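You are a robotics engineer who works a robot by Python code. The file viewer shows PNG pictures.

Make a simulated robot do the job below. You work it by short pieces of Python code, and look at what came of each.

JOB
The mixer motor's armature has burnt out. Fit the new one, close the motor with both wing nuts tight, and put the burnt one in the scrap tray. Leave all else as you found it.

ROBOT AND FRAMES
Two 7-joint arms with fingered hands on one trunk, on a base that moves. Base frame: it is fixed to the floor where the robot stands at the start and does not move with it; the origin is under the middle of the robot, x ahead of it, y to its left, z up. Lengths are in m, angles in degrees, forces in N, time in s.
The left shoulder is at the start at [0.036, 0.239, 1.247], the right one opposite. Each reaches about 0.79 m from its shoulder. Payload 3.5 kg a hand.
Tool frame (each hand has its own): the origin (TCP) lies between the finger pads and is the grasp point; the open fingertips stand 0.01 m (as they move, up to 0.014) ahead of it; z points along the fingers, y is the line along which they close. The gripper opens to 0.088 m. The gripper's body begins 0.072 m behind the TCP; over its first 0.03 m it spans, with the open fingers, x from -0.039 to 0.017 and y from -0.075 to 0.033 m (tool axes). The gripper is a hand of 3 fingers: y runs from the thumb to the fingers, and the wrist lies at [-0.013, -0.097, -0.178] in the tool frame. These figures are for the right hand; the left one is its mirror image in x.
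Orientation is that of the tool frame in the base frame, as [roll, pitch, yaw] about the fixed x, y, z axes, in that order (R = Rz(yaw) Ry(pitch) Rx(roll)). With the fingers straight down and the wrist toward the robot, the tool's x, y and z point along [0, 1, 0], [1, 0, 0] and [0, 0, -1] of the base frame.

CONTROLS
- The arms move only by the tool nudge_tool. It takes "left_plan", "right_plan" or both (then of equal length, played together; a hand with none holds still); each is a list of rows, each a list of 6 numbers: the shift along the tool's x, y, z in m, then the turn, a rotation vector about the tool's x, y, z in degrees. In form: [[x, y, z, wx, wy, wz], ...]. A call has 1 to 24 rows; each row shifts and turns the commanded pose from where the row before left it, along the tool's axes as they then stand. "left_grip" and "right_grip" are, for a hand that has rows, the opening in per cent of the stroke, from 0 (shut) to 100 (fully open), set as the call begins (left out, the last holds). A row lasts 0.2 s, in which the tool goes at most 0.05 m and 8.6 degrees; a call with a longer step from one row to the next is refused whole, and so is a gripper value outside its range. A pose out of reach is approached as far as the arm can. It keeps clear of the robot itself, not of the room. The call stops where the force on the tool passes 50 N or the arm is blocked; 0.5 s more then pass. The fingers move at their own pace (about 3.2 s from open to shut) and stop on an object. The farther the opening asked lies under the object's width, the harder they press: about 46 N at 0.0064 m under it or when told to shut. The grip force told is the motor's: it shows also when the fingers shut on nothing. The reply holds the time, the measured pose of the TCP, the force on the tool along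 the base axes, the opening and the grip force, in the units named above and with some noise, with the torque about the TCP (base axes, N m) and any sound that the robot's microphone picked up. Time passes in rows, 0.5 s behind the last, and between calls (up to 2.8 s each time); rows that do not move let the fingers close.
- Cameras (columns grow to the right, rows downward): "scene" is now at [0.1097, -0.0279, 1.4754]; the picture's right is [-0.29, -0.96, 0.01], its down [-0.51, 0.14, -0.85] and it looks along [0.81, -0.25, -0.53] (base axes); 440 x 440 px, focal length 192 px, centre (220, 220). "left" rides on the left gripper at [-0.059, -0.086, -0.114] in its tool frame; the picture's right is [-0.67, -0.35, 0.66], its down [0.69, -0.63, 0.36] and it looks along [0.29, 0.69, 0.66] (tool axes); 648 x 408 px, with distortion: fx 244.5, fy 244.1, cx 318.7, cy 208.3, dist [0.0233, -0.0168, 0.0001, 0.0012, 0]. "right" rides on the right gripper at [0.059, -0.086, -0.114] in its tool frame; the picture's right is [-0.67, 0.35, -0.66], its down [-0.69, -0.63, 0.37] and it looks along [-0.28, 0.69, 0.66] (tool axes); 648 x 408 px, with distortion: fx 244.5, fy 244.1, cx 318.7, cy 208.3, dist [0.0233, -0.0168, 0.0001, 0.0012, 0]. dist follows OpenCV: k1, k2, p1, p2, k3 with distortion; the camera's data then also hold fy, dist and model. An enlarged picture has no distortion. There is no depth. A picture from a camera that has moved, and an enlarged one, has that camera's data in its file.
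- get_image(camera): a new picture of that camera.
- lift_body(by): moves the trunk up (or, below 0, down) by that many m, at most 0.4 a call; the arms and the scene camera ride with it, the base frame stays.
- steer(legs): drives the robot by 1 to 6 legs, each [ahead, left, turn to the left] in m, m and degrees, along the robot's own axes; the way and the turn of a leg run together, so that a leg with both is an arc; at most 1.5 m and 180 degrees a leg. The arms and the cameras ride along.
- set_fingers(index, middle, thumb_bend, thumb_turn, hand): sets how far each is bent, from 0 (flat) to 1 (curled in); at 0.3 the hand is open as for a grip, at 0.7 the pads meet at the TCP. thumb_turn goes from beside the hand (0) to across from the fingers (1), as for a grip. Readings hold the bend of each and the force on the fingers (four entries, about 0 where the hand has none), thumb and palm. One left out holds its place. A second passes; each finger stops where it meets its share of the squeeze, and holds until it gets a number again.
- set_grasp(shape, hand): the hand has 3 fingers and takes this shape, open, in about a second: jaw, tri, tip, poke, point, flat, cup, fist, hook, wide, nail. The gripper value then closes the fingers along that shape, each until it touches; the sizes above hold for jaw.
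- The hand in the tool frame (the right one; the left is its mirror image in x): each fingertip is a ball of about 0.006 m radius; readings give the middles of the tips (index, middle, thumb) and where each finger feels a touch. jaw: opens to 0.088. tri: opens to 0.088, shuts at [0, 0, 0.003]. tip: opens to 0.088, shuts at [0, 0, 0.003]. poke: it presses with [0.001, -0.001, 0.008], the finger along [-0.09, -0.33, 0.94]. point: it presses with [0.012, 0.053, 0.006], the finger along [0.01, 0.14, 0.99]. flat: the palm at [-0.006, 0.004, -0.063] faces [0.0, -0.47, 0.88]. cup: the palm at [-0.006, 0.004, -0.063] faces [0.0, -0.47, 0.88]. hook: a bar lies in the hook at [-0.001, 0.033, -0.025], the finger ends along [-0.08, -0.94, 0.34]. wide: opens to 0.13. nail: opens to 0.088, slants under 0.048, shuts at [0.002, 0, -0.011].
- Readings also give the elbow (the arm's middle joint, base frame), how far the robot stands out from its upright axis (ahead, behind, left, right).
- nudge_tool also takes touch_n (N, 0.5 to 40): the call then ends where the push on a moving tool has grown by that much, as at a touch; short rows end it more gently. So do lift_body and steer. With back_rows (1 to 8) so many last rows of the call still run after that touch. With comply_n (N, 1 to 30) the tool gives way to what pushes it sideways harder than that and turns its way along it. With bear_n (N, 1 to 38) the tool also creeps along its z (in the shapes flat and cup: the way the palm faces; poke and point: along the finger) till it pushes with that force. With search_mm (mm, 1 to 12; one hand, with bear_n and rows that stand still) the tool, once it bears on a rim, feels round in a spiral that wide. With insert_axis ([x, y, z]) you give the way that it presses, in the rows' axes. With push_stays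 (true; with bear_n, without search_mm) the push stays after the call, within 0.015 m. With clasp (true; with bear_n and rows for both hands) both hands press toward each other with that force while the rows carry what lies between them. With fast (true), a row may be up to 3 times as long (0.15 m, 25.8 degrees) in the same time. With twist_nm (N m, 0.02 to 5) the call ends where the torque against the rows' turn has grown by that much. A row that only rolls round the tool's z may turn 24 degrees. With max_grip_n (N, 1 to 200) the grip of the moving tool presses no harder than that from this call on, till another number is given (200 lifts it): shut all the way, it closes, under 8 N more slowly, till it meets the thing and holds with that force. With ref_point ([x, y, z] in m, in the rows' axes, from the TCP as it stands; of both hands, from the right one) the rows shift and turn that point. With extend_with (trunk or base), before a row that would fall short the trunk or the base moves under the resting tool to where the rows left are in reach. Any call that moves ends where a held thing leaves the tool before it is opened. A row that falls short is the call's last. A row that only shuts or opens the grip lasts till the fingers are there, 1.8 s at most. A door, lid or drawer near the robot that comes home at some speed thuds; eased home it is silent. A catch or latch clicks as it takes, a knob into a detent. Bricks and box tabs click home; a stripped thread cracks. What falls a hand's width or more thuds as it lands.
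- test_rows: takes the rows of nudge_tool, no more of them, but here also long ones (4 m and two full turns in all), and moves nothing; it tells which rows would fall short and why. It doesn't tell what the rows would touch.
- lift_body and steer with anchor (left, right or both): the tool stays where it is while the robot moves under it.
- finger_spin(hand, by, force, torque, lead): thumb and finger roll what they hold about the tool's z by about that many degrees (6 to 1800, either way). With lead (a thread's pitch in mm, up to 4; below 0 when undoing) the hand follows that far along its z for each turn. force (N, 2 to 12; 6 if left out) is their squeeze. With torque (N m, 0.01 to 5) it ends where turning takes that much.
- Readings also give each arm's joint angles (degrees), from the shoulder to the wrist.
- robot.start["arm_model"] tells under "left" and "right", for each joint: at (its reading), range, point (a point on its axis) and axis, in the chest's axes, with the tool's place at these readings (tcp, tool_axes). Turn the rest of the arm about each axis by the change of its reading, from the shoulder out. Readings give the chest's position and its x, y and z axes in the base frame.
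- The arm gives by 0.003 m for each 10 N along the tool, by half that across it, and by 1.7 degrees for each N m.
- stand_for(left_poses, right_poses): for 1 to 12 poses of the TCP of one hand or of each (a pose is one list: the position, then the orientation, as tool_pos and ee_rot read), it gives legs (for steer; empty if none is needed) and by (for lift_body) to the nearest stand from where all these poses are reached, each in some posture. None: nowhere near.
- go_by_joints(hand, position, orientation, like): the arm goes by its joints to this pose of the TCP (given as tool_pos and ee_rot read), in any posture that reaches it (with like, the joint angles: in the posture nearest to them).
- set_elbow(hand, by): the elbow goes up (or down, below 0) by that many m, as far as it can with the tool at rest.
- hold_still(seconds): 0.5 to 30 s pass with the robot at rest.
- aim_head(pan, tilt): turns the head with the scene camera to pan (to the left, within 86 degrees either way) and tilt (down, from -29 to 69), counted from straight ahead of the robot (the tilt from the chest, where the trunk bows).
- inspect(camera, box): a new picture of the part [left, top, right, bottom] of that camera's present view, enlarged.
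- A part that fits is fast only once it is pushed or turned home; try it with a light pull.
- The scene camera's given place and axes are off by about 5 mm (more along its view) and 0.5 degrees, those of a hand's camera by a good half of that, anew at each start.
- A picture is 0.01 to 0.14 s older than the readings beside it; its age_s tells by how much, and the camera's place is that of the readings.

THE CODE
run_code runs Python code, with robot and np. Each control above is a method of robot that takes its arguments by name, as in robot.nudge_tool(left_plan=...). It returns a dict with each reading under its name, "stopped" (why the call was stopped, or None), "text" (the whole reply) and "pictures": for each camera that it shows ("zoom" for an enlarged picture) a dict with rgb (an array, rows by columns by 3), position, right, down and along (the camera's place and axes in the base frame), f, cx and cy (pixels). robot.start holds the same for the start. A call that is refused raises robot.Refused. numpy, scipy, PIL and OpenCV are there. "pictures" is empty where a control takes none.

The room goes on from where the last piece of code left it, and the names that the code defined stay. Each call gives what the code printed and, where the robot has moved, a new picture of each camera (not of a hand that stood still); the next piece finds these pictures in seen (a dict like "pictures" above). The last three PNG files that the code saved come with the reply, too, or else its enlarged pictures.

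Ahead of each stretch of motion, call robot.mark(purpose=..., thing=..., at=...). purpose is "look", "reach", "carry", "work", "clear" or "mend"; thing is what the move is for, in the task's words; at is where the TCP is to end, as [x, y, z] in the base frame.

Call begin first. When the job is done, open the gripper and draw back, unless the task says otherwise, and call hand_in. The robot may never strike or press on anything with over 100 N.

Request:
begin()

```text
The code runs in /workdir/runs/start0.
time_s: 0.0
left_tool_pos: [0.4323, 0.0903, 1.0505]
left_ee_rot: [-180.0, 0.1, 89.9]
left_force: [-0.7, 0.4, 0.8]
left_torque: [0.01, -0.01, 0.02]
left_opening: 0.0879
left_grip_force: 0.1
left_shape: jaw
left_bend: [0.3, 0.3, 0.3, 0.97]
left_finger forces: [0.0, 0.0, 0.1, 0.0, 0.0, 0.0]
left_fingertips: [[-0.0051, 0.0486, 0.002], [0.0092, 0.0503, 0.0029], [-0.0001, -0.0502, 0.0011]]
left_joint angles: [33.2, -1.3, -17.1, 124.1, 65.4, -163.3, 95.6]
left_elbow: [0.2014, 0.205, 0.9952]
right_tool_pos: [0.4916, -0.2524, 1.0324]
right_ee_rot: [-179.9, 0.0, 90.0]
right_force: [-0.5, 0.3, 0.1]
right_torque: [0.02, -0.03, -0.02]
right_opening: 0.0876
right_grip_force: 0.1
right_shape: jaw
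right_bend: [0.3, 0.3, 0.3, 0.97]
right_finger forces: [0.1, 0.0, 0.0, 0.0, 0.1, 0.1]
right_fingertips: [[0.0053, 0.0495, 0.0019], [-0.009, 0.0504, 0.0034], [0.0002, -0.05, 0.0015]]
right_joint angles: [32.0, 5.4, 12.1, 116.3, 55.9, -137.9, 50.9]
right_elbow: [0.2057, -0.2553, 0.9952]
trunk travel left (down, up): [-0.32, 0.134]
robot x, y, heading: [0.0011, -0.0008, -0.2]
stands out: [0.555, 0.23, 0.303, 0.324]
chest position: [-0.0122, -0.0017, 1.2451]
chest axes: [[0.9987, 0.0, -0.0517], [0.0, 1.0, 0.0005], [0.0517, -0.0005, 0.9987]]
head pan, tilt: [-16.8, 29.2]
at 0 s; pictures: scene, right, left
```

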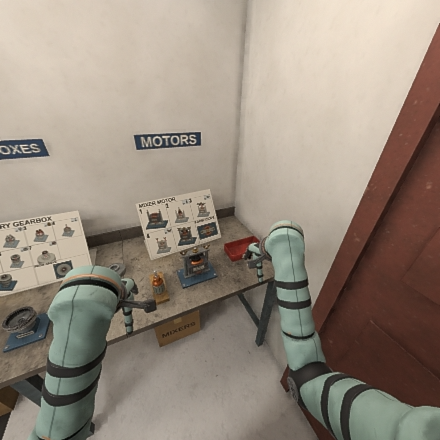

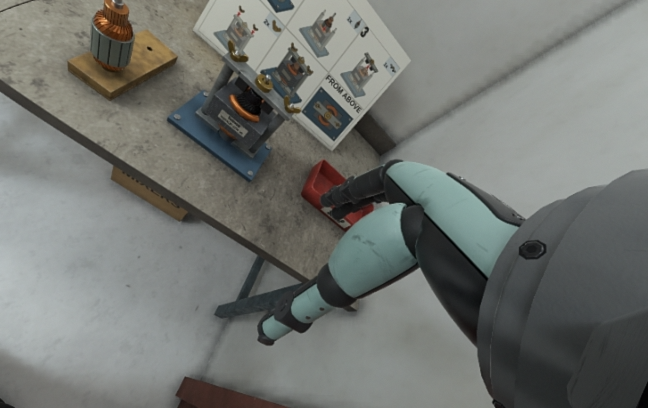

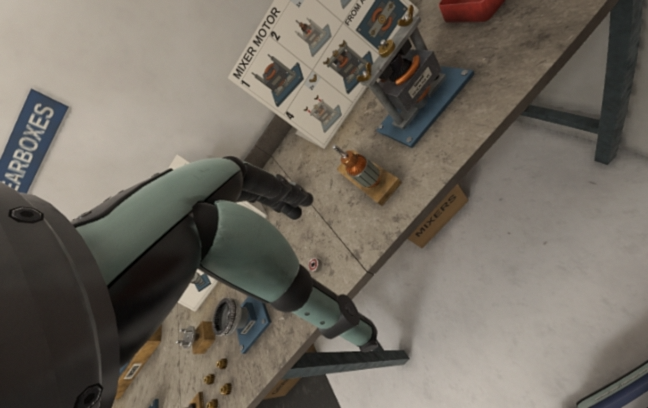

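```python
from PIL import Image
import json
def sv(p,name,scale=1):
    im=Image.fromarray(p['rgb'].astype(np.uint8))
    if scale!=1: im=im.resize((int(im.width*scale),int(im.height*scale)),Image.LANCZOS)
    im.save(name)
print(robot.start.keys())
for k,p in robot.start['pictures'].items():
    print(k,{a:b for a,b in p.items() if a!='rgb'})
r=robot.inspect(camera='scene',box=[130,180,230,280]); z=r['pictures']['zoom']; sv(z,'a.png'); print(z['rgb'].shape,{a:b for a,b in z.items() if a!='rgb'})
r=robot.inspect(camera='right',box=[180,0,420,160]); sv(r['pictures']['zoom'],'b.png')
r=robot.inspect(camera='left',box=[220,0,440,160]); sv(r['pictures']['zoom'],'c.png')
print(robot.start['arm_model'])
```

```text
dict_keys(['stopped', 'text', 'time_s', 'left_tool_pos', 'left_ee_rot', 'left_force', 'left_torque', 'left_opening', 'left_grip_force', 'left_shape', 'left_bend', 'left_finger forces', 'left_fingertips', 'left_joint angles', 'left_elbow', 'right_tool_pos', 'right_ee_rot', 'right_force', 'right_torque', 'right_opening', 'right_grip_force', 'right_shape', 'right_bend', 'right_finger forces', 'right_fingertips', 'right_joint angles', 'right_elbow', 'trunk travel left (down, up)', 'robot x, y, heading', 'stands out', 'chest position', 'chest axes', 'head pan, tilt', 'pictures', 'arm_model'])
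scene {'position': array([ 0.1097, -0.0279,  1.4754]), 'right': array([-0.2889, -0.9572,  0.0145]), 'down': array([-0.5112,  0.1415, -0.8477]), 'along': array([ 0.8094, -0.2523, -0.5302]), 'f': 191.9, 'cx': 220.0, 'cy': 220.0, 'age_s': 0.025}
right {'position': array([ 0.4044, -0.1946,  1.1472]), 'right': array([ 0.3485, -0.6699,  0.6555]), 'down': array([-0.6302, -0.6853, -0.3651]), 'along': array([ 0.6939, -0.2858, -0.661 ]), 'f': 244.5, 'cx': 318.7, 'cy': 208.3, 'fy': 244.1, 'dist': array([ 0.0233, -0.0168,  0.0001,  0.0012,  0.    ]), 'model': 'radial', 'age_s': 0.027}
left {'position': array([0.3447, 0.0299, 1.1649]), 'right': array([-0.3479, -0.6699, -0.6559]), 'down': array([-0.6299,  0.6852, -0.3656]), 'along': array([ 0.6944,  0.2859, -0.6603]), 'f': 244.5, 'cx': 318.7, 'cy': 208.3, 'fy': 244.1, 'dist': array([ 0.0233, -0.0168,  0.0001,  0.0012,  0.    ]), 'model': 'radial', 'age_s': 0.025}
(440, 440, 3) {'position': array([ 0.1097, -0.0279,  1.4754]), 'right': array([-0.2889, -0.9572,  0.0145]), 'down': array([-0.5112,  0.1415, -0.8477]), 'along': array([ 0.8094, -0.2523, -0.5302]), 'f': 844.3, 'cx': 396.0, 'cy': 176.0, 'age_s': 0.025}
{'left': {'at': [33.22, -1.3, -17.13, 124.09, 65.38, -163.29, 95.56], 'range': [[-66.0, 170.0], [-23.0, 147.0], [-147.0, 147.0], [2.0, 144.0], [-164.0, 164.0], [-164.0, 164.0], [-172.0, 172.0]], 'point': [[0.0372, 0.1736, 0.001], [0.0481, 0.24, 0.0041], [0.0952, 0.2338, -0.0727], [0.2267, 0.2064, -0.2377], [0.2811, 0.1674, -0.169], [0.3446, 0.1034, 0.0032], [0.38, 0.1034, -0.0389]], 'axis': [[0.0006, -0.9555, -0.2951], [0.8355, -0.1617, 0.5252], [-0.5214, 0.069, 0.8505], [-0.4121, -0.8931, -0.1802], [-0.3266, 0.3294, -0.8859], [-0.9816, 0.0836, -0.1716], [-0.6433, 0.0002, 0.7656]], 'slides': [False, False, False, False, False, False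, False], 'tcp': [0.4508, 0.0907, -0.1693], 'tool_axes': [[-0.0001, 1.0, -0.0004], [0.9986, 0.0002, 0.0531], [0.0531, -0.0004, -0.9986]]}, 'right': {'at': [32.03, 5.38, 12.07, 116.3, 55.87, -137.93, 50.92], 'range': [[-66.0, 170.0], [-23.0, 147.0], [-147.0, 147.0], [2.0, 144.0], [-164.0, 164.0], [-164.0, 164.0], [-172.0, 172.0]], 'point': [[0.0372, -0.1724, 0.0012], [0.0477, -0.2389, 0.0041], [0.0948, -0.2434, -0.0728], [0.2292, -0.2555, -0.2373], [0.3022, -0.2598, -0.1752], [0.4056, -0.2647, -0.0107], [0.4409, -0.2647, -0.0528]], 'axis': [[-0.0007, -0.9552, 0.296], [-0.8466, -0.157, -0.5085], [0.5211, -0.0501, -0.852], [-0.0711, -0.9974, 0.0151], [0.5316, -0.0251, 0.8466], [0.8363, -0.546, 0.0495], [0.6431, -0.0004, -0.7658]], 'slides': [False, False, False, False, False, False, False], 'tcp': [0.5117, -0.2521, -0.1831], 'tool_axes': [[0.0002, 1.0, -0.0004], [0.9986, -0.0001, 0.0527], [0.0527, -0.0004, -0.9986]]}}
at 0 s; pictures: a.png, b.png, c.png
```

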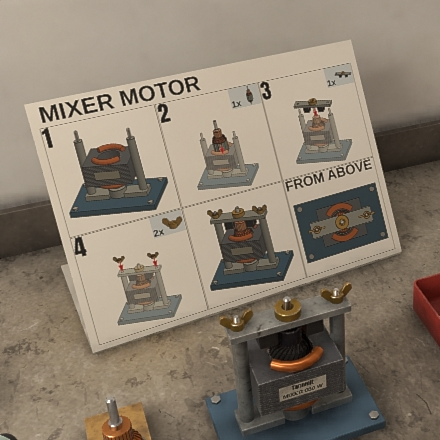

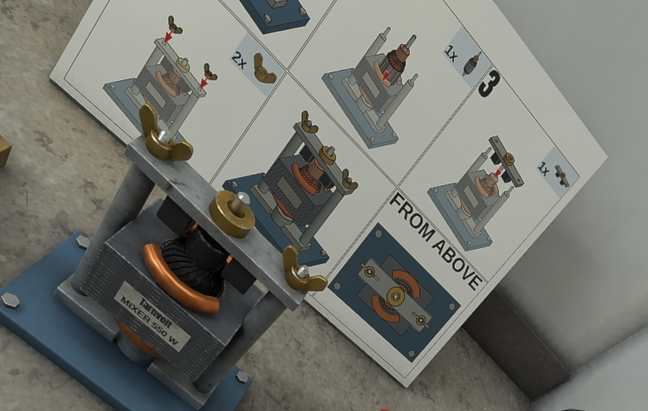

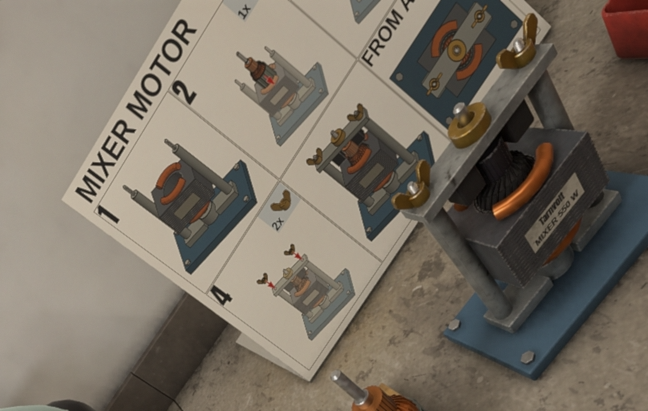

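```python
Z={}
def zoom(cam,box,name,scale=2):
    r=robot.inspect(camera=cam,box=box); z=r['pictures']['zoom']; Z[name]=z; sv(z,name+'.png',scale); print(name,z['rgb'].shape,z['f']); return z
zoom('scene',[170,235,226,291],'s1')
zoom('right',[160,30,340,190],'r1')
zoom('left',[345,0,485,150],'l1')
```

```text
s1 (440, 440, 3) 1507.7
r1 (411, 648, 3) 629.8
l1 (411, 648, 3) 670.9
at 0 s; pictures: s1.png, r1.png, l1.png
```

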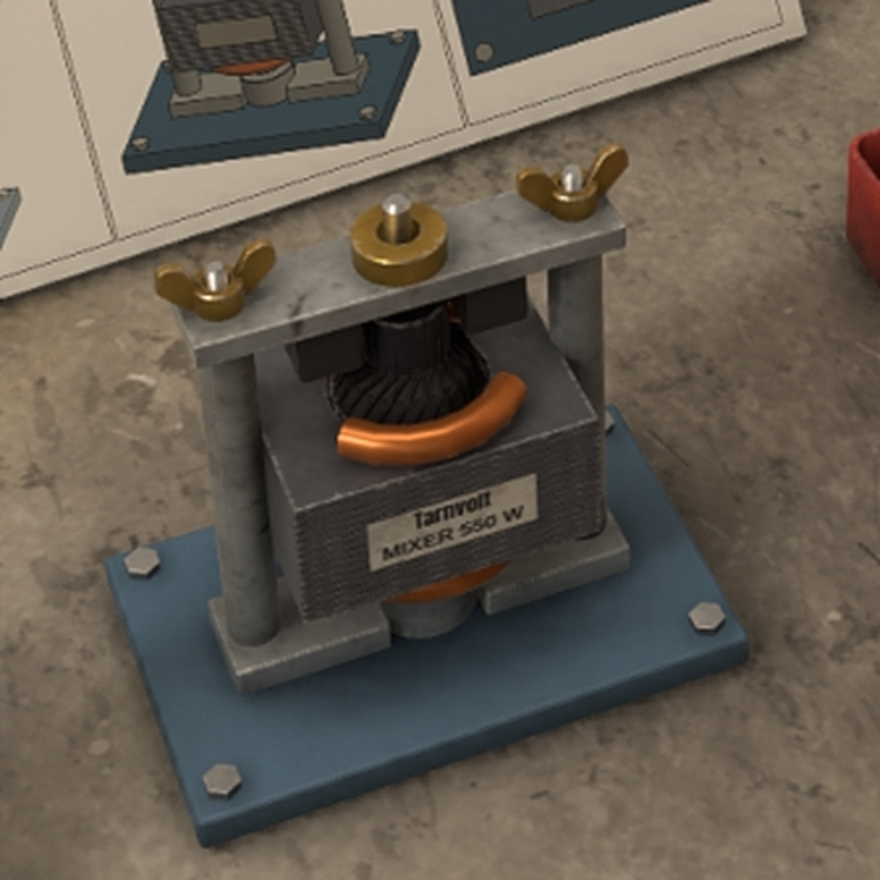

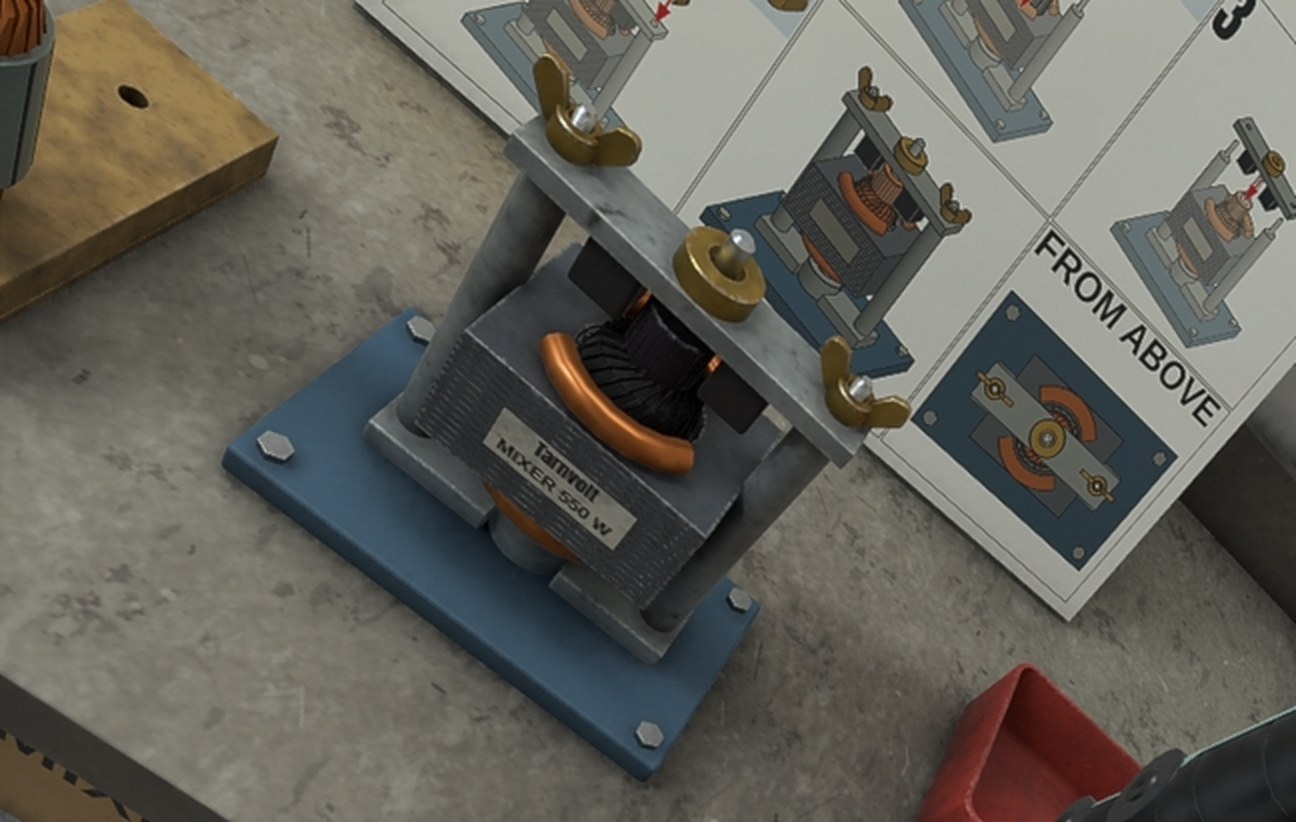

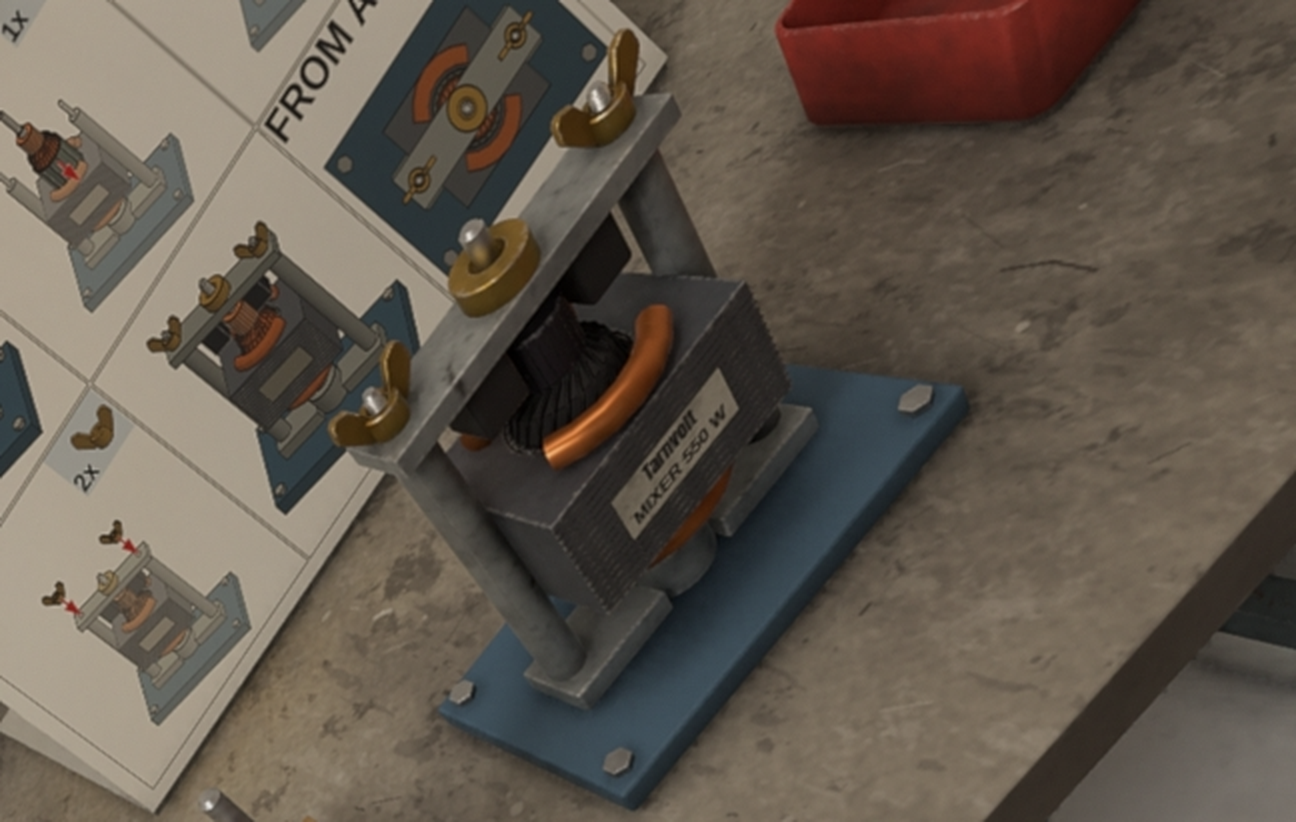

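```python
def ray(z,u,v,s=2):
    u=(u+0.5)/s-0.5 if False else u/s; v=v/s
    d=z['along']+z['right']*(u-z['cx'])/z['f']+z['down']*(v-z['cy'])/z.get('fy',z['f'])
    return np.array(z['position']),d/np.linalg.norm(d)
def tri(obs,s=2,verbose=True):
    A=np.zeros((3,3));b=np.zeros(3);R=[]
    for n,u,v in obs:
        o,d=ray(Z[n],u,v,s);M=np.eye(3)-np.outer(d,d);A+=M;b+=M@o;R.append((o,M))
    p=np.linalg.solve(A,b)
    res=[np.round(1000*(M@(p-o)),1) for o,M in R]
    return p,res
def proj(z,p,s=2):
    d=np.array(p)-z['position'];w=d@z['along']
    return np.array([z['cx']+z['f']*(d@z['right'])/w, z['cy']+z.get('fy',z['f'])*(d@z['down'])/w])*s
def onz(n,u,v,h,s=2):
    o,d=ray(Z[n],u,v,s);return o+d*(h-o[2])/d[2]
np.set_printoptions(precision=4,suppress=True)
F={'studL':[(216,268),(584,116),(372,398)],'shaft':[(396,203),(742,241),(472,231)],'studR':[(571,171),(863,386),(597,93)],
'boltFL':[(221,778),(275,444),(617,760)],'boltFR':[(706,615),(650,733),(914,397)],'boltBL':[(141,560),(420,327),(461,690)],
'brFLtop':[(196,349),(505,144),(398,459)],'brFRtop':[(625,227),(851,455),(672,95)],
'statFL':[(298,508),(468,329),(552,529)],'statFR':[(598,417),(707,537),(745,281)],
'baseFLtop':[(198,824),(226,448),(631,791)],'baseFRtop':[(747,636),(646,771),(964,387)]}
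P={}
for k,v in F.items():
    p,res=tri([(n,)+uv for n,uv in zip(['s1','r1','l1'],v)]);P[k]=p
    p2,_=tri([(n,)+uv for n,uv in zip(['r1','l1'],v[1:])])
    print(k,p,p2,res)
zoom('scene',[135,260,185,310],'s2')
zoom('right',[55,0,195,110],'r2')
zoom('left',[315,135,415,215],'l2')
```

```text
studL [ 0.7526 -0.0637  0.9197] [ 0.7564 -0.0616  0.9178] [array([0.8, 3.6, 0.6]), array([ 1.2, -0.5,  1.6]), array([-2. , -3.1, -2.2])]
shaft [ 0.7583 -0.1148  0.9274] [ 0.7626 -0.1131  0.9258] [array([1.5, 3.5, 1.1]), array([ 0.7, -0.6,  1. ]), array([-2.2, -3. , -2.1])]
studR [ 0.7665 -0.1661  0.9207] [ 0.7702 -0.1646  0.9196] [array([1.7, 3.8, 1.1]), array([ 0.7, -1.1,  0.9]), array([-2.4, -2.8, -2. ])]
boltFL [ 0.7067 -0.0473  0.7732] [ 0.7095 -0.0457  0.7718] [array([1.9, 2.5, 1.5]), array([ 0.1, -0.4, -0.1]), array([-1.9, -2.1, -1.4])]
boltFR [ 0.7273 -0.1958  0.7749] [ 0.7296 -0.1946  0.7753] [array([3.3, 2.8, 2.2]), array([-0.7, -1.1, -0.6]), array([-2.7, -1.7, -1.6])]
boltBL [ 0.7923 -0.0343  0.7766] [ 0.7972 -0.0321  0.7735] [array([1.5, 3.1, 1.4]), array([ 0.5, -0.2,  0.4]), array([-2. , -2.9, -1.8])]
brFLtop [ 0.7363 -0.0557  0.9067] [ 0.7394 -0.0539  0.9051] [array([0.7, 2.9, 0.6]), array([ 2.1, -0.1,  2.7]), array([-2.7, -2.8, -3.3])]
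brFRtop [ 0.7532 -0.1783  0.9089] [ 0.7571 -0.1769  0.9077] [array([2.2, 3.9, 1.5]), array([ 0.4, -1. ,  0.5]), array([-2.7, -2.8, -2. ])]
statFL [ 0.7196 -0.0765  0.8589] [ 0.7235 -0.0746  0.8569] [array([1.7, 3.5, 1.4]), array([ 0.1, -0.6, -0.1]), array([-1.8, -2.9, -1.2])]
statFR [ 0.7313 -0.1645  0.8599] [ 0.7347 -0.1632  0.8589] [array([2.5, 3.3, 1.7]), array([-0.1, -0.9, -0.2]), array([-2.4, -2.4, -1.5])]
baseFLtop [ 0.6934 -0.0406  0.7712] [ 0.6947 -0.0402  0.7712] [array([1.4, 0.8, 1.1]), array([ 0.1, -0. ,  0.1]), array([-1.5, -0.8, -1.2])]
baseFRtop [ 0.7156 -0.205   0.7733] [ 0.7167 -0.2031  0.7741] [array([2.5, 3.5, 1.2]), array([ 0.2, -1.6,  0.2]), array([-2.7, -1.9, -1.4])]
s2 (440, 440, 3) 1688.6
r2 (411, 648, 3) 867.9
l2 (411, 648, 3) 1254.7
at 0 s; pictures: s2.png, r2.png, l2.png
```

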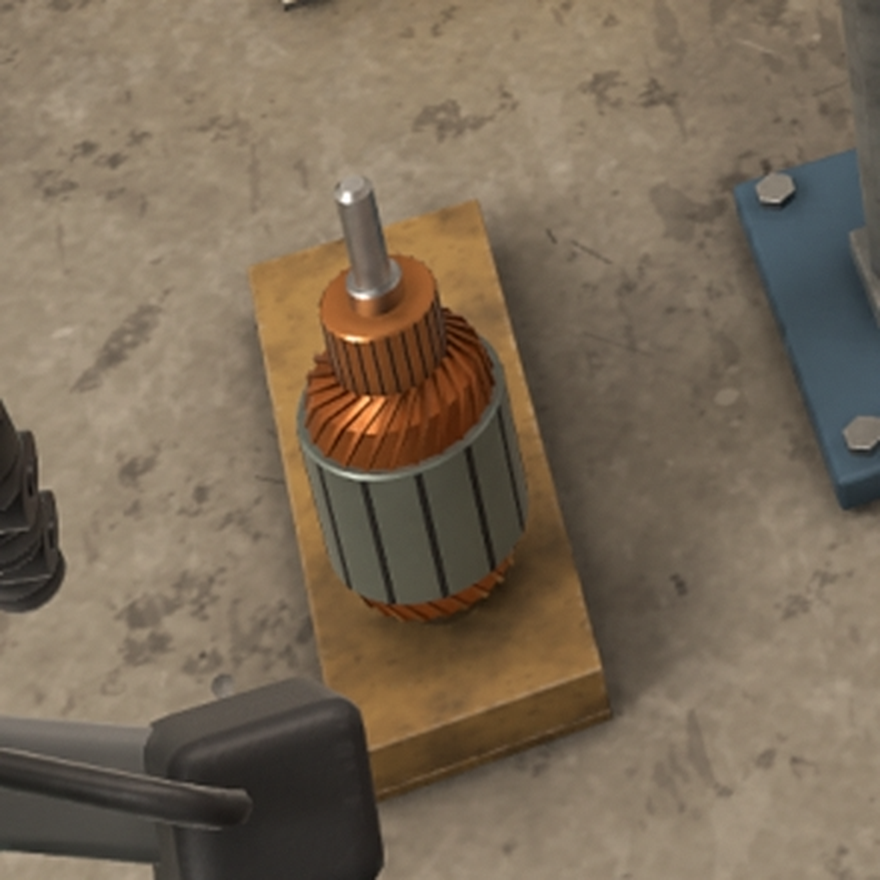

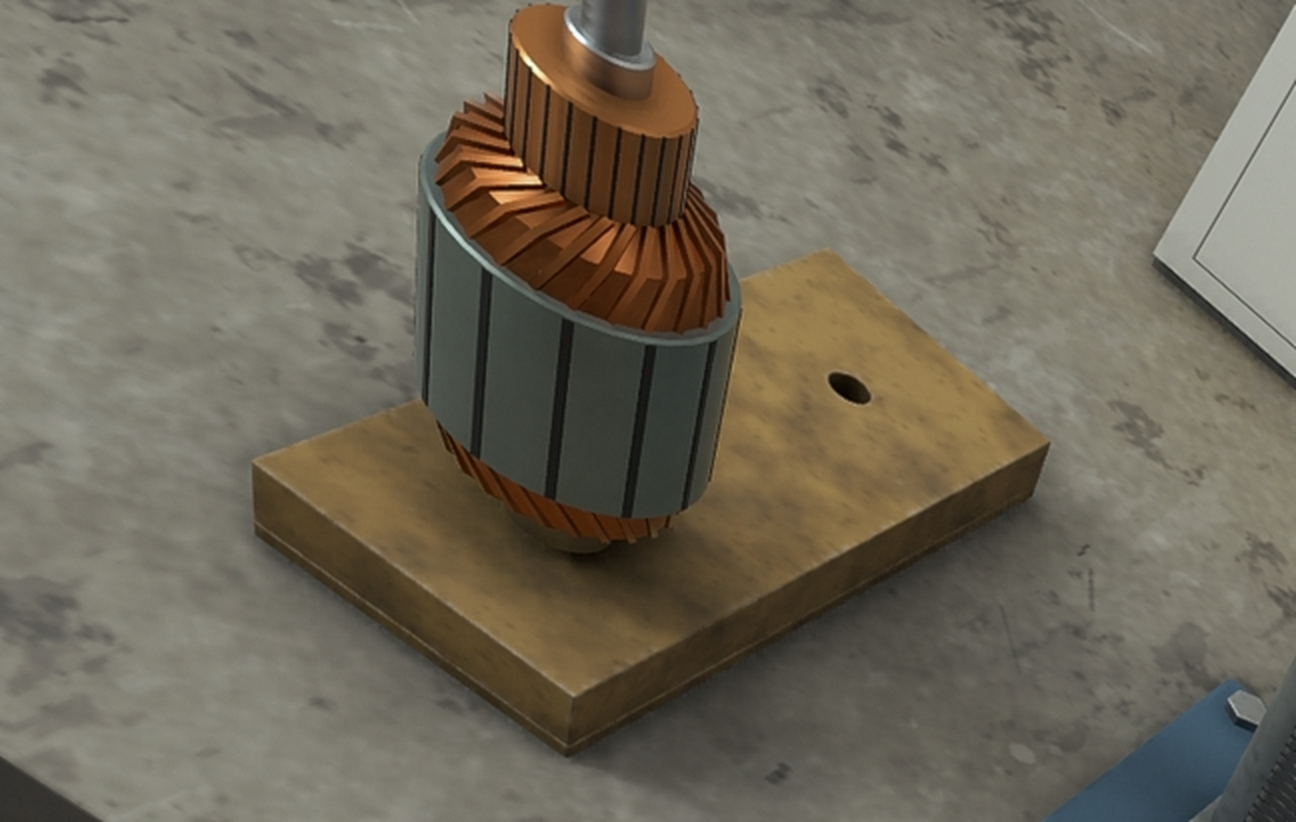

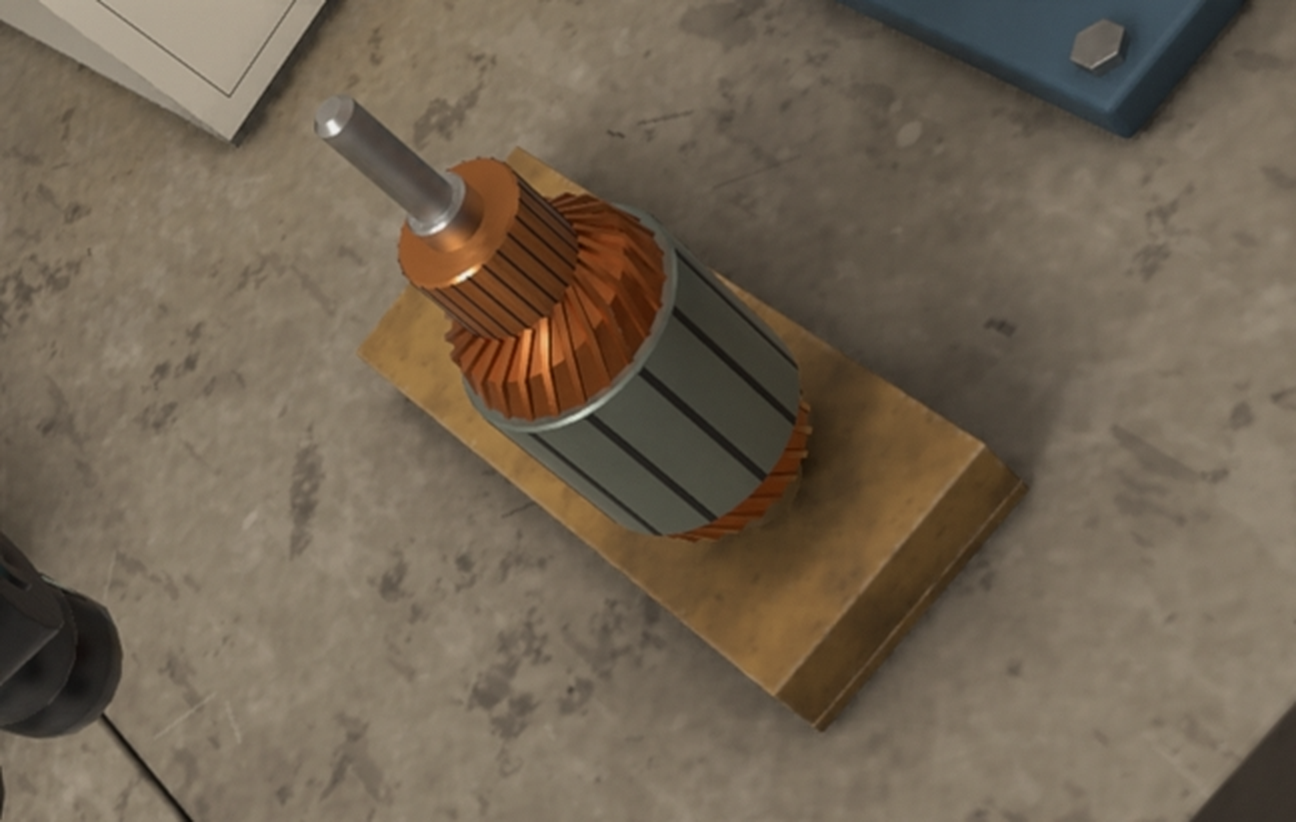

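```python
zoom('scene',[210,220,280,290],'s3')
zoom('right',[280,140,400,240],'r3')
zoom('scene',[165,190,220,245],'s4')
for k,o in {'newtop':[('s2',352,187),('l2',333,115)],'blkFR':[('s2',601,668),('r2',574,696),('l2',982,444)],'blkFRb':[('s2',611,716),('r2',568,756),('l2',1027,487)],'blkBR':[('s2',476,200),('r2',829,250),('l2',518,147)],'blkFL':[('r2',252,461),('l2',776,695)],'blkBL':[('s2',249,268),('l2',359,351)],'collar':[('s2',374,279),('r2',609,38),('l2',438,204)]}.items():
    p,res=tri(o);P[k]=p;print(k,p,res)
```

```text
s3 (440, 440, 3) 1206.2
r3 (411, 648, 3) 1003.4
s4 (440, 440, 3) 1535.1
newtop [0.6694 0.0542 0.9265] [array([0.2, 2.9, 0.7]), array([-0.2, -2.9, -0.7])]
blkFR [0.6534 0.0214 0.7746] [array([1.5, 2.3, 1.3]), array([ 0.3, -0.2,  0.1]), array([-1.8, -2.1, -1.4])]
blkFRb [0.6538 0.0213 0.7555] [array([1.4, 2.2, 1.2]), array([ 0.3, -0.2,  0. ]), array([-1.6, -1.9, -1.2])]
blkBR [0.7191 0.0385 0.8569] [array([-4.2,  6.1, -3.6]), array([ 3. , -1. ,  2.3]), array([ 1.2, -5. ,  1.3])]
blkFL [0.6472 0.083  0.7715] [array([0.9, 0.2, 0.8]), array([-0.9, -0.2, -0.8])]
blkBL [0.7741 0.0978 0.8019] [array([-0.2,  3.1,  0.3]), array([ 0.2, -3.1, -0.3])]
collar [0.6812 0.0552 0.8868] [array([0.8, 2.5, 1.1]), array([0.7, 0.3, 1.1]), array([-1.5, -2.8, -2.2])]
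at 0 s; pictures: s3.png, r3.png, s4.png
```

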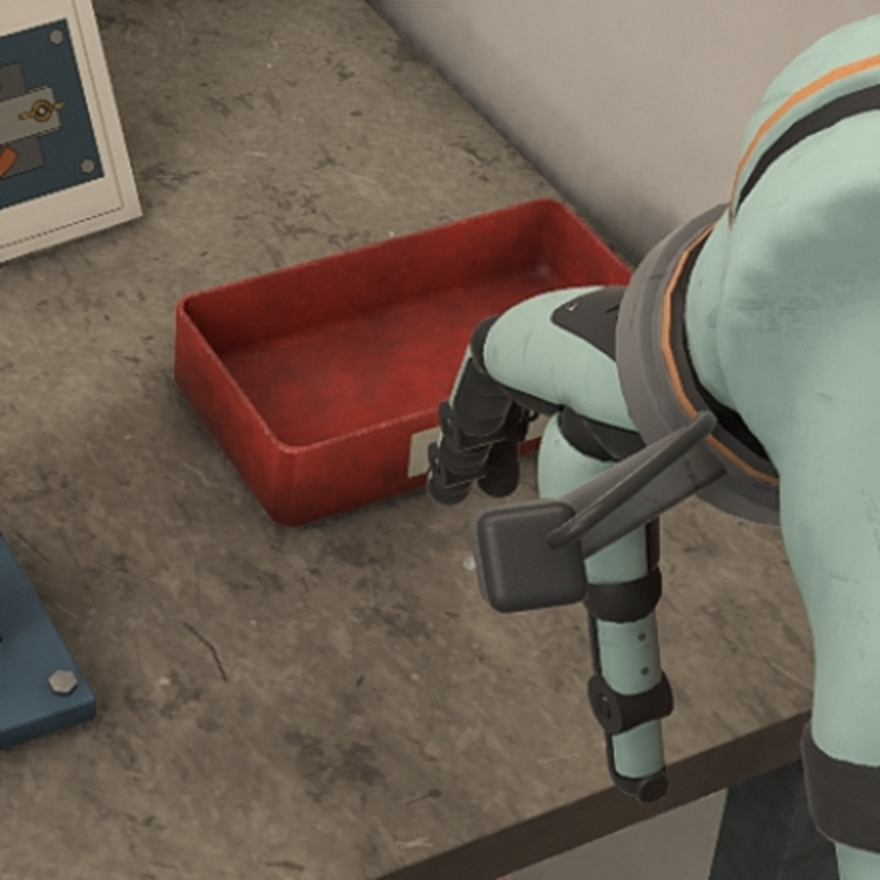

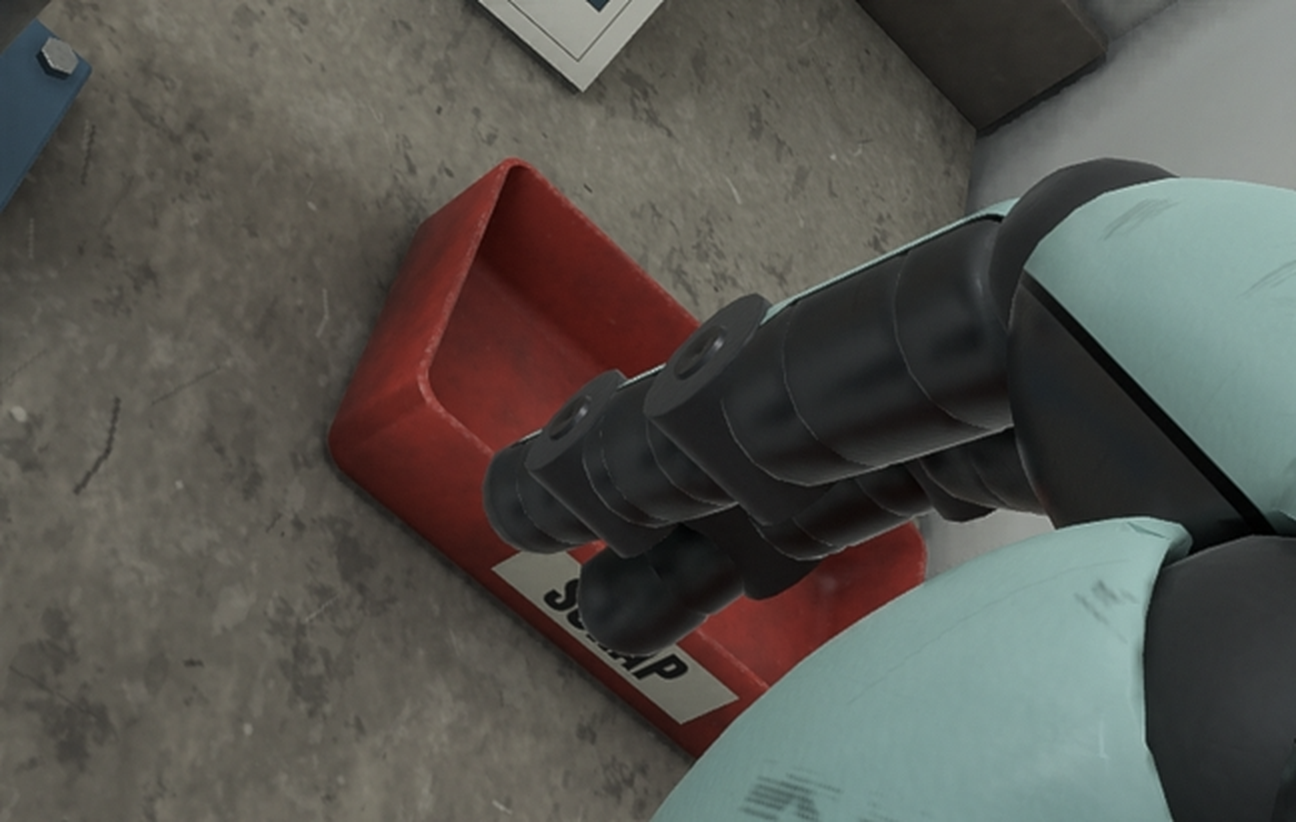

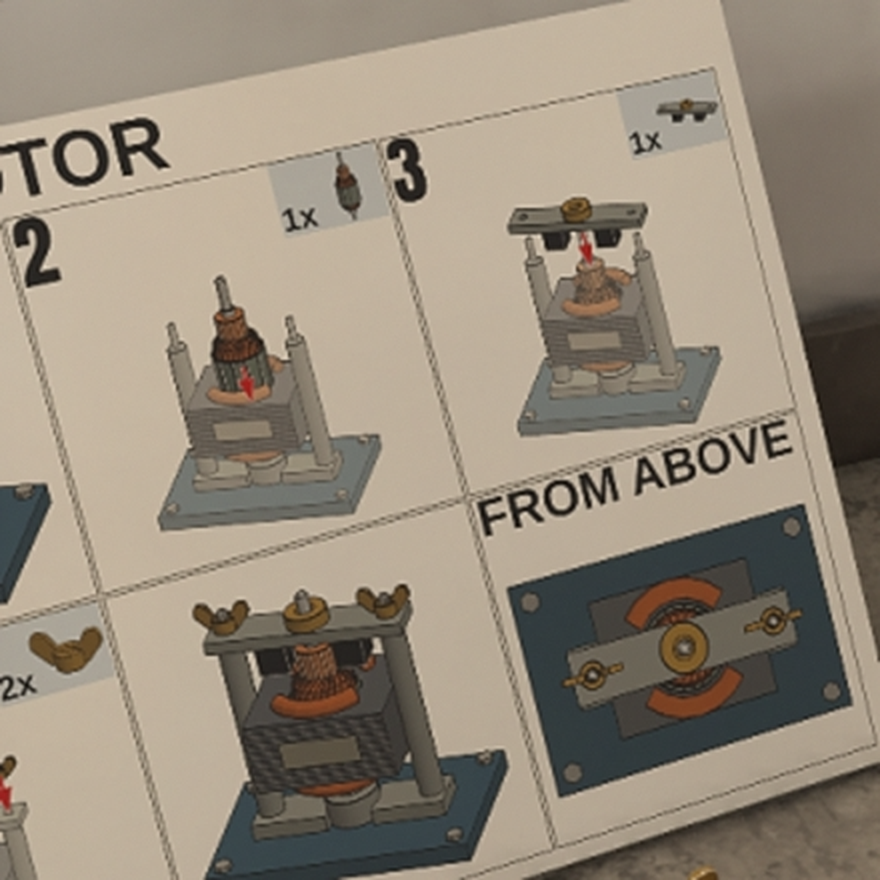

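```python
from scipy.spatial.transform import Rotation as Rot
import cv2
for k,o in {'trayBLtop':[('s3',183,300),('r3',513,159)],'trayFLtop':[('s3',285,448),('r3',421,385)],'boardBR':[('s3',141,214),('r3',583,90),('l1',667,60)]}.items():
    p,res=tri(o);P[k]=p;print(k,p,res)
print('trayBR',onz('s3',553,200,0.80),onz('s3',183,300,0.80),onz('s3',285,448,0.80), onz('s3',288,526,0.757))
print('edge',onz('s3',375,879,0.757),onz('s3',808,710,0.757),'wall',onz('s3',370,0,0.757),onz('s3',630,260,0.757))
Z['S0']=robot.start['pictures']['scene']
print('table edge',onz('S0',0,383,0.757,1),onz('S0',150,327,0.757,1),onz('S0',270,279,0.757,1))
print('floor wall',onz('S0',283,375,0,1),onz('S0',270,340,0,1),onz('S0',312,438,0,1),'leg',onz('S0',259,345,0,1),'box',onz('S0',160,346,0,1),onz('S0',201,330,0,1))
print(robot.test_rows(right_plan=[[0.1,0,0.115,0,0,0]]+[[0,0,0,0,0,20]]*12)['text'])
print(robot.test_rows(right_plan=[[0.1,0,0.115,0,0,0]]+[[0,0,0,0,0,-20]]*12))
```

```text
trayBLtop [ 0.8397 -0.281   0.846 ] [array([-0.6,  1.4, -1.3]), array([ 0.6, -1.4,  1.3])]
trayFLtop [ 0.7326 -0.2869  0.8604] [array([ 0., -0.,  0.]), array([-0.,  0., -0.])]
boardBR [ 1.0078 -0.3104  0.767 ] [array([3.5, 6. , 2. ]), array([-1.1, -2.3, -1. ]), array([-2.5, -3.7, -1. ])]
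trayBR [ 0.9183 -0.4911  0.8   ] [ 0.8954 -0.3016  0.8   ] [ 0.7937 -0.3123  0.8   ] [ 0.7923 -0.3154  0.757 ]
edge [ 0.6186 -0.2849  0.757 ] [ 0.6444 -0.4737  0.757 ] wall [ 1.1697 -0.5024  0.757 ] [ 0.9157 -0.5356  0.757 ]
table edge [0.5103 0.5195 0.757 ] [0.5585 0.0973 0.757 ] [ 0.6363 -0.4461  0.757 ]
floor wall [ 0.4775 -0.5793  0.    ] [ 0.6885 -0.605   0.    ] [ 0.1992 -0.5743  0.    ] leg [ 0.6806 -0.5127  0.    ] box [0.8723 0.1612 0.    ] [ 0.8999 -0.1387  0.    ]
right hand would fall short: row 6, 7, 8, 9, 10, 11, 12, 13 (row 6: the arm would meet the robot's body; short by 0.0 m and 10.0 degrees; another posture of the arm reaches the last pose; with extend_with the robot looks for a place from which the rows are in reach)
right fingertips at the last pose, as now bent (base frame): [[0.462, -0.113, 0.918], [0.473, -0.105, 0.917], [0.515, -0.196, 0.919]]
{'stopped': None, 'text': 'every row is in reach\nright fingertips at the last pose, as now bent (base frame): [[0.47, -0.197, 0.918], [0.458, -0.191, 0.917], [0.515, -0.109, 0.919]]', 'every row is in reach': '', 'right fingertips at the last pose, as now bent (base frame)': [[0.47, -0.197, 0.918], [0.458, -0.191, 0.917], [0.515, -0.109, 0.919]], 'pictures': {}}
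at 0 s; pictures: scene
```

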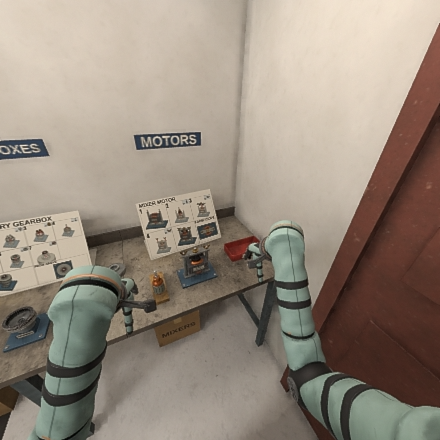

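```python
import re,time
S=robot.start
def first_short(t):
    m=re.search(r'fall short: row (\d+)',t)
    why=re.search(r'\(row \d+: ([^;]*)',t)
    return (int(m.group(1)),why.group(1)[:40]) if m else (None,'')
def yawrange(hand,p,S=S):
    p0=np.array(S[hand+'_tool_pos']);R=Rot.from_euler('xyz',S[hand+'_ee_rot'],degrees=True).as_matrix()
    d=R.T@(np.array(p)-p0);out=[]
    for sg in (-1,1):
        t=robot.test_rows(**{hand+'_plan':[list(d)+[0,0,0]]+[[0,0,0,0,0,sg*15]]*23})['text']
        n,w=first_short(t);out.append((sg*15*((n or 25)-2),w))
    return out
t0=time.time()
for x in (0.40,0.46,0.52,0.58):
    for y in (-0.25,-0.15,-0.05):
        print('R',x,y,yawrange('right',[x,y,0.915]))
print(time.time()-t0)
```

```text
R 0.4 -0.25 [(-300, 'joint 6, 7 at its end (1 is at the shoul'), (75, "the arm would meet the robot's body")]
R 0.4 -0.15 [(-315, 'joint 6, 7 at its end (1 is at the shoul'), (60, "the arm would meet the robot's body")]
R 0.4 -0.05 [(-225, 'the arm would meet the other arm'), (45, "the arm would meet the robot's body")]
R 0.46 -0.25 [(-285, 'joint 6, 7 at its end (1 is at the shoul'), (105, "the arm would meet the robot's body")]
R 0.46 -0.15 [(-300, 'joint 7 at its end (1 is at the shoulder'), (75, "the arm would meet the robot's body")]
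R 0.46 -0.05 [(-240, 'the arm would meet the other arm'), (60, "the arm would meet the robot's body")]
R 0.52 -0.25 [(-150, 'the arm is stretched'), (135, 'joint 7 at its end (1 is at the shoulder')]
R 0.52 -0.15 [(-150, 'the arm is stretched'), (105, "the arm would meet the robot's body")]
R 0.52 -0.05 [(-135, 'the arm is stretched'), (60, "the arm would meet the robot's body")]
R 0.58 -0.25 [(-90, 'the arm is stretched'), (105, 'the arm is stretched')]
R 0.58 -0.15 [(-105, 'the arm is stretched'), (90, 'the arm is stretched')]
R 0.58 -0.05 [(-90, 'the arm is stretched'), (75, 'the arm is stretched')]
43.212209701538086
at 0 s; pictures: scene
```

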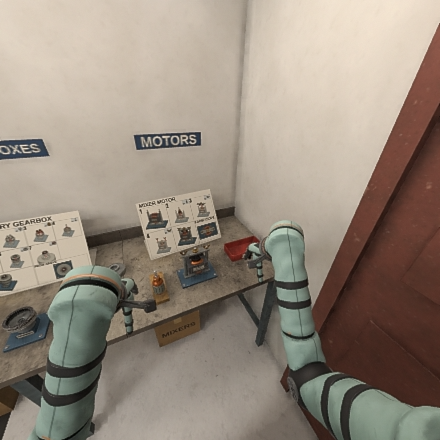

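```python
zoom('left',[480,280,648,408],'l3',1)
zoom('right',[0,300,160,408],'r4',1)
print(robot.test_rows(left_plan=[[-0.25,0.04,0.135,0,0,0]],right_plan=[[-0.15,0,0,0,0,0]])['text'])
print(robot.test_rows(left_plan=[[0.15,0,0,0,0,0]],right_plan=[[0.27,-0.07,0.14,0,0,0]])['text'])
print(robot.test_rows(right_plan=[[-0.2,0.04,0.14,0,0,0],[0,0,0.1,0,0,0]])['text'])
print('board BL',tri([('l1',155,812),('r1',356,5)]), tri([('S0',151,260),('S0',151,260)],1) if 0 else '')
```

```text
l3 (411, 648, 3) 703.8
r4 (411, 648, 3) 821.9
every row is in reach
left fingertips at the last pose, as now bent (base frame): [[0.519, -0.165, 0.915], [0.52, -0.151, 0.914], [0.42, -0.16, 0.916]]
right fingertips at the last pose, as now bent (base frame): [[0.539, -0.398, 1.033], [0.54, -0.412, 1.032], [0.44, -0.403, 1.034]]
every row is in reach
left fingertips at the last pose, as now bent (base frame): [[0.479, 0.235, 1.05], [0.48, 0.249, 1.049], [0.38, 0.24, 1.051]]
right fingertips at the last pose, as now bent (base frame): [[0.469, 0.022, 0.893], [0.47, 0.008, 0.892], [0.37, 0.017, 0.894]]
every row is in reach
right fingertips at the last pose, as now bent (base frame): [[0.579, -0.448, 0.793], [0.58, -0.462, 0.792], [0.48, -0.453, 0.794]]
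board BL (array([0.9263, 0.1017, 0.7561]), [array([-1.2, -0.2, -1.7]), array([1.2, 0.2, 1.7])])
at 0 s; pictures: scene, l3.png, r4.png
```

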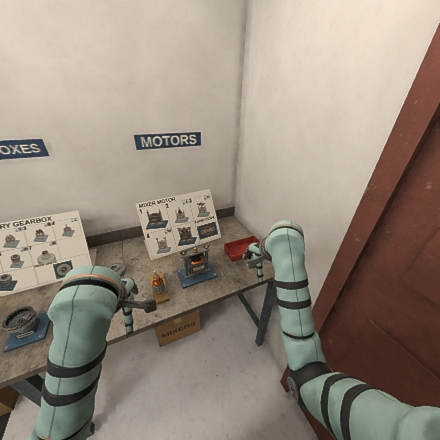

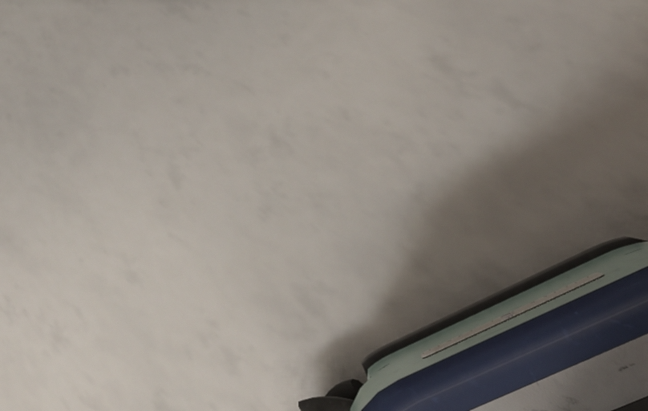

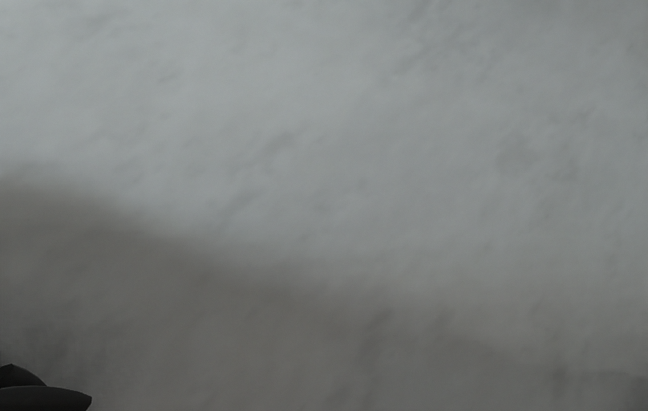

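```python
robot.mark(purpose='reach',thing='right wing nut',at=[0.768,-0.165,0.915])
r=robot.steer(legs=[[0.275,-0.033,7.9]]);S=r
print(r['text'])
```

```text
time_s: 2.6
left_tool_pos: [0.6893, 0.1339, 1.0505]
left_ee_rot: [-179.9, -0.2, 98.0]
left_force: [-0.4, 0.4, 0.6]
left_torque: [-0.02, -0.01, 0.03]
left_opening: 0.0879
left_grip_force: 0.0
left_shape: jaw
left_bend: [0.3, 0.3, 0.3, 0.97]
left_finger forces: [0.1, 0.1, 0.0, 0.0, 0.0, 0.0]
left_fingertips: [[-0.0051, 0.0486, 0.002], [0.0092, 0.0503, 0.0029], [-0.0001, -0.0502, 0.0011]]
left_joint angles: [33.1, -1.5, -17.1, 124.2, 65.4, -163.6, 95.5]
left_elbow: [0.4429, 0.2177, 0.9956]
right_tool_pos: [0.7966, -0.1971, 1.0336]
right_ee_rot: [-179.9, 0.1, 97.9]
right_force: [-0.1, 0.4, 0.0]
right_torque: [0.02, -0.01, 0.0]
right_opening: 0.0877
right_grip_force: 0.1
right_shape: jaw
right_bend: [0.3, 0.3, 0.3, 0.97]
right_finger forces: [0.0, 0.0, 0.0, 0.1, 0.0, 0.0]
right_fingertips: [[0.0053, 0.0495, 0.0019], [-0.009, 0.0504, 0.0034], [0.0002, -0.05, 0.0015]]
right_joint angles: [32.1, 5.3, 12.1, 116.3, 56.0, -138.1, 51.0]
right_elbow: [0.512, -0.2427, 0.9933]
trunk travel left (down, up): [-0.32, 0.134]
robot x, y, heading: [0.2749, -0.0178, 7.8]
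stands out: [0.556, 0.258, 0.303, 0.324]
chest position: [0.2621, -0.0164, 1.2446]
chest axes: [[0.9892, 0.1368, -0.0523], [-0.137, 0.9906, 0.0004], [0.0519, 0.0067, 0.9986]]
head pan, tilt: [-16.8, 29.2]
at 3 s; pictures: scene, right, left
```

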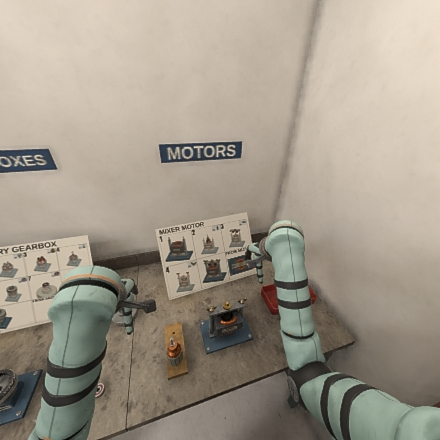

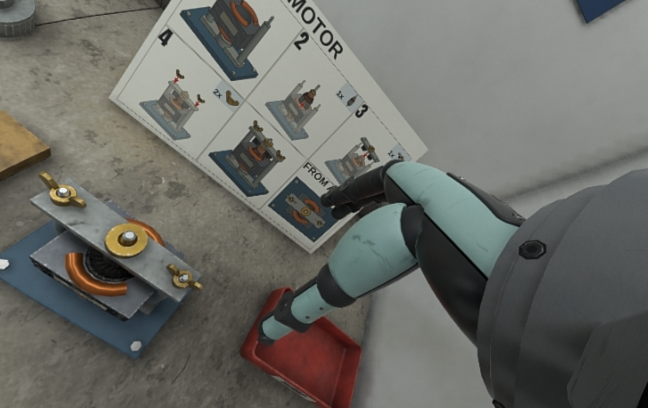

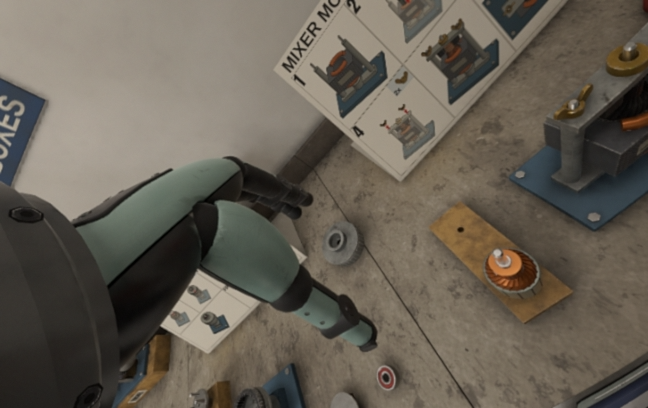

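```python
POSE={}
def pose(S,hand):
    return np.array(S[hand+'_tool_pos']),Rot.from_euler('xyz',S[hand+'_ee_rot'],degrees=True).as_matrix()
for n in list(Z):
    if n[0]=='r':POSE[n]=pose(robot.start,'right')
    if n[0]=='l':POSE[n]=pose(robot.start,'left')
def zoom(cam,box,name,scale=2):
    r=robot.inspect(camera=cam,box=[int(round(b)) for b in box]); z=r['pictures']['zoom']; Z[name]=z; sv(z,name+'.png',scale); print(name,z['rgb'].shape,z['f'])
    if cam!='scene':POSE[name]=pose(S,cam)
    return r
r=zoom('scene',[197,293,257,353],'s5');print(r['text'],r.keys())
zoom('right',[0,160,215,365],'r5')
zoom('left',[500,25,648,235],'l5')
```

```text
s5 (440, 440, 3) 1407.2
7.33 times; it has an f, cx and cy of its own dict_keys(['stopped', 'text', '7.33 times; it has an f, cx and cy of its own', 'pictures'])
r5 (411, 648, 3) 472.9
l5 (411, 648, 3) 454.9
at 3 s; pictures: s5.png, r5.png, l5.png
```

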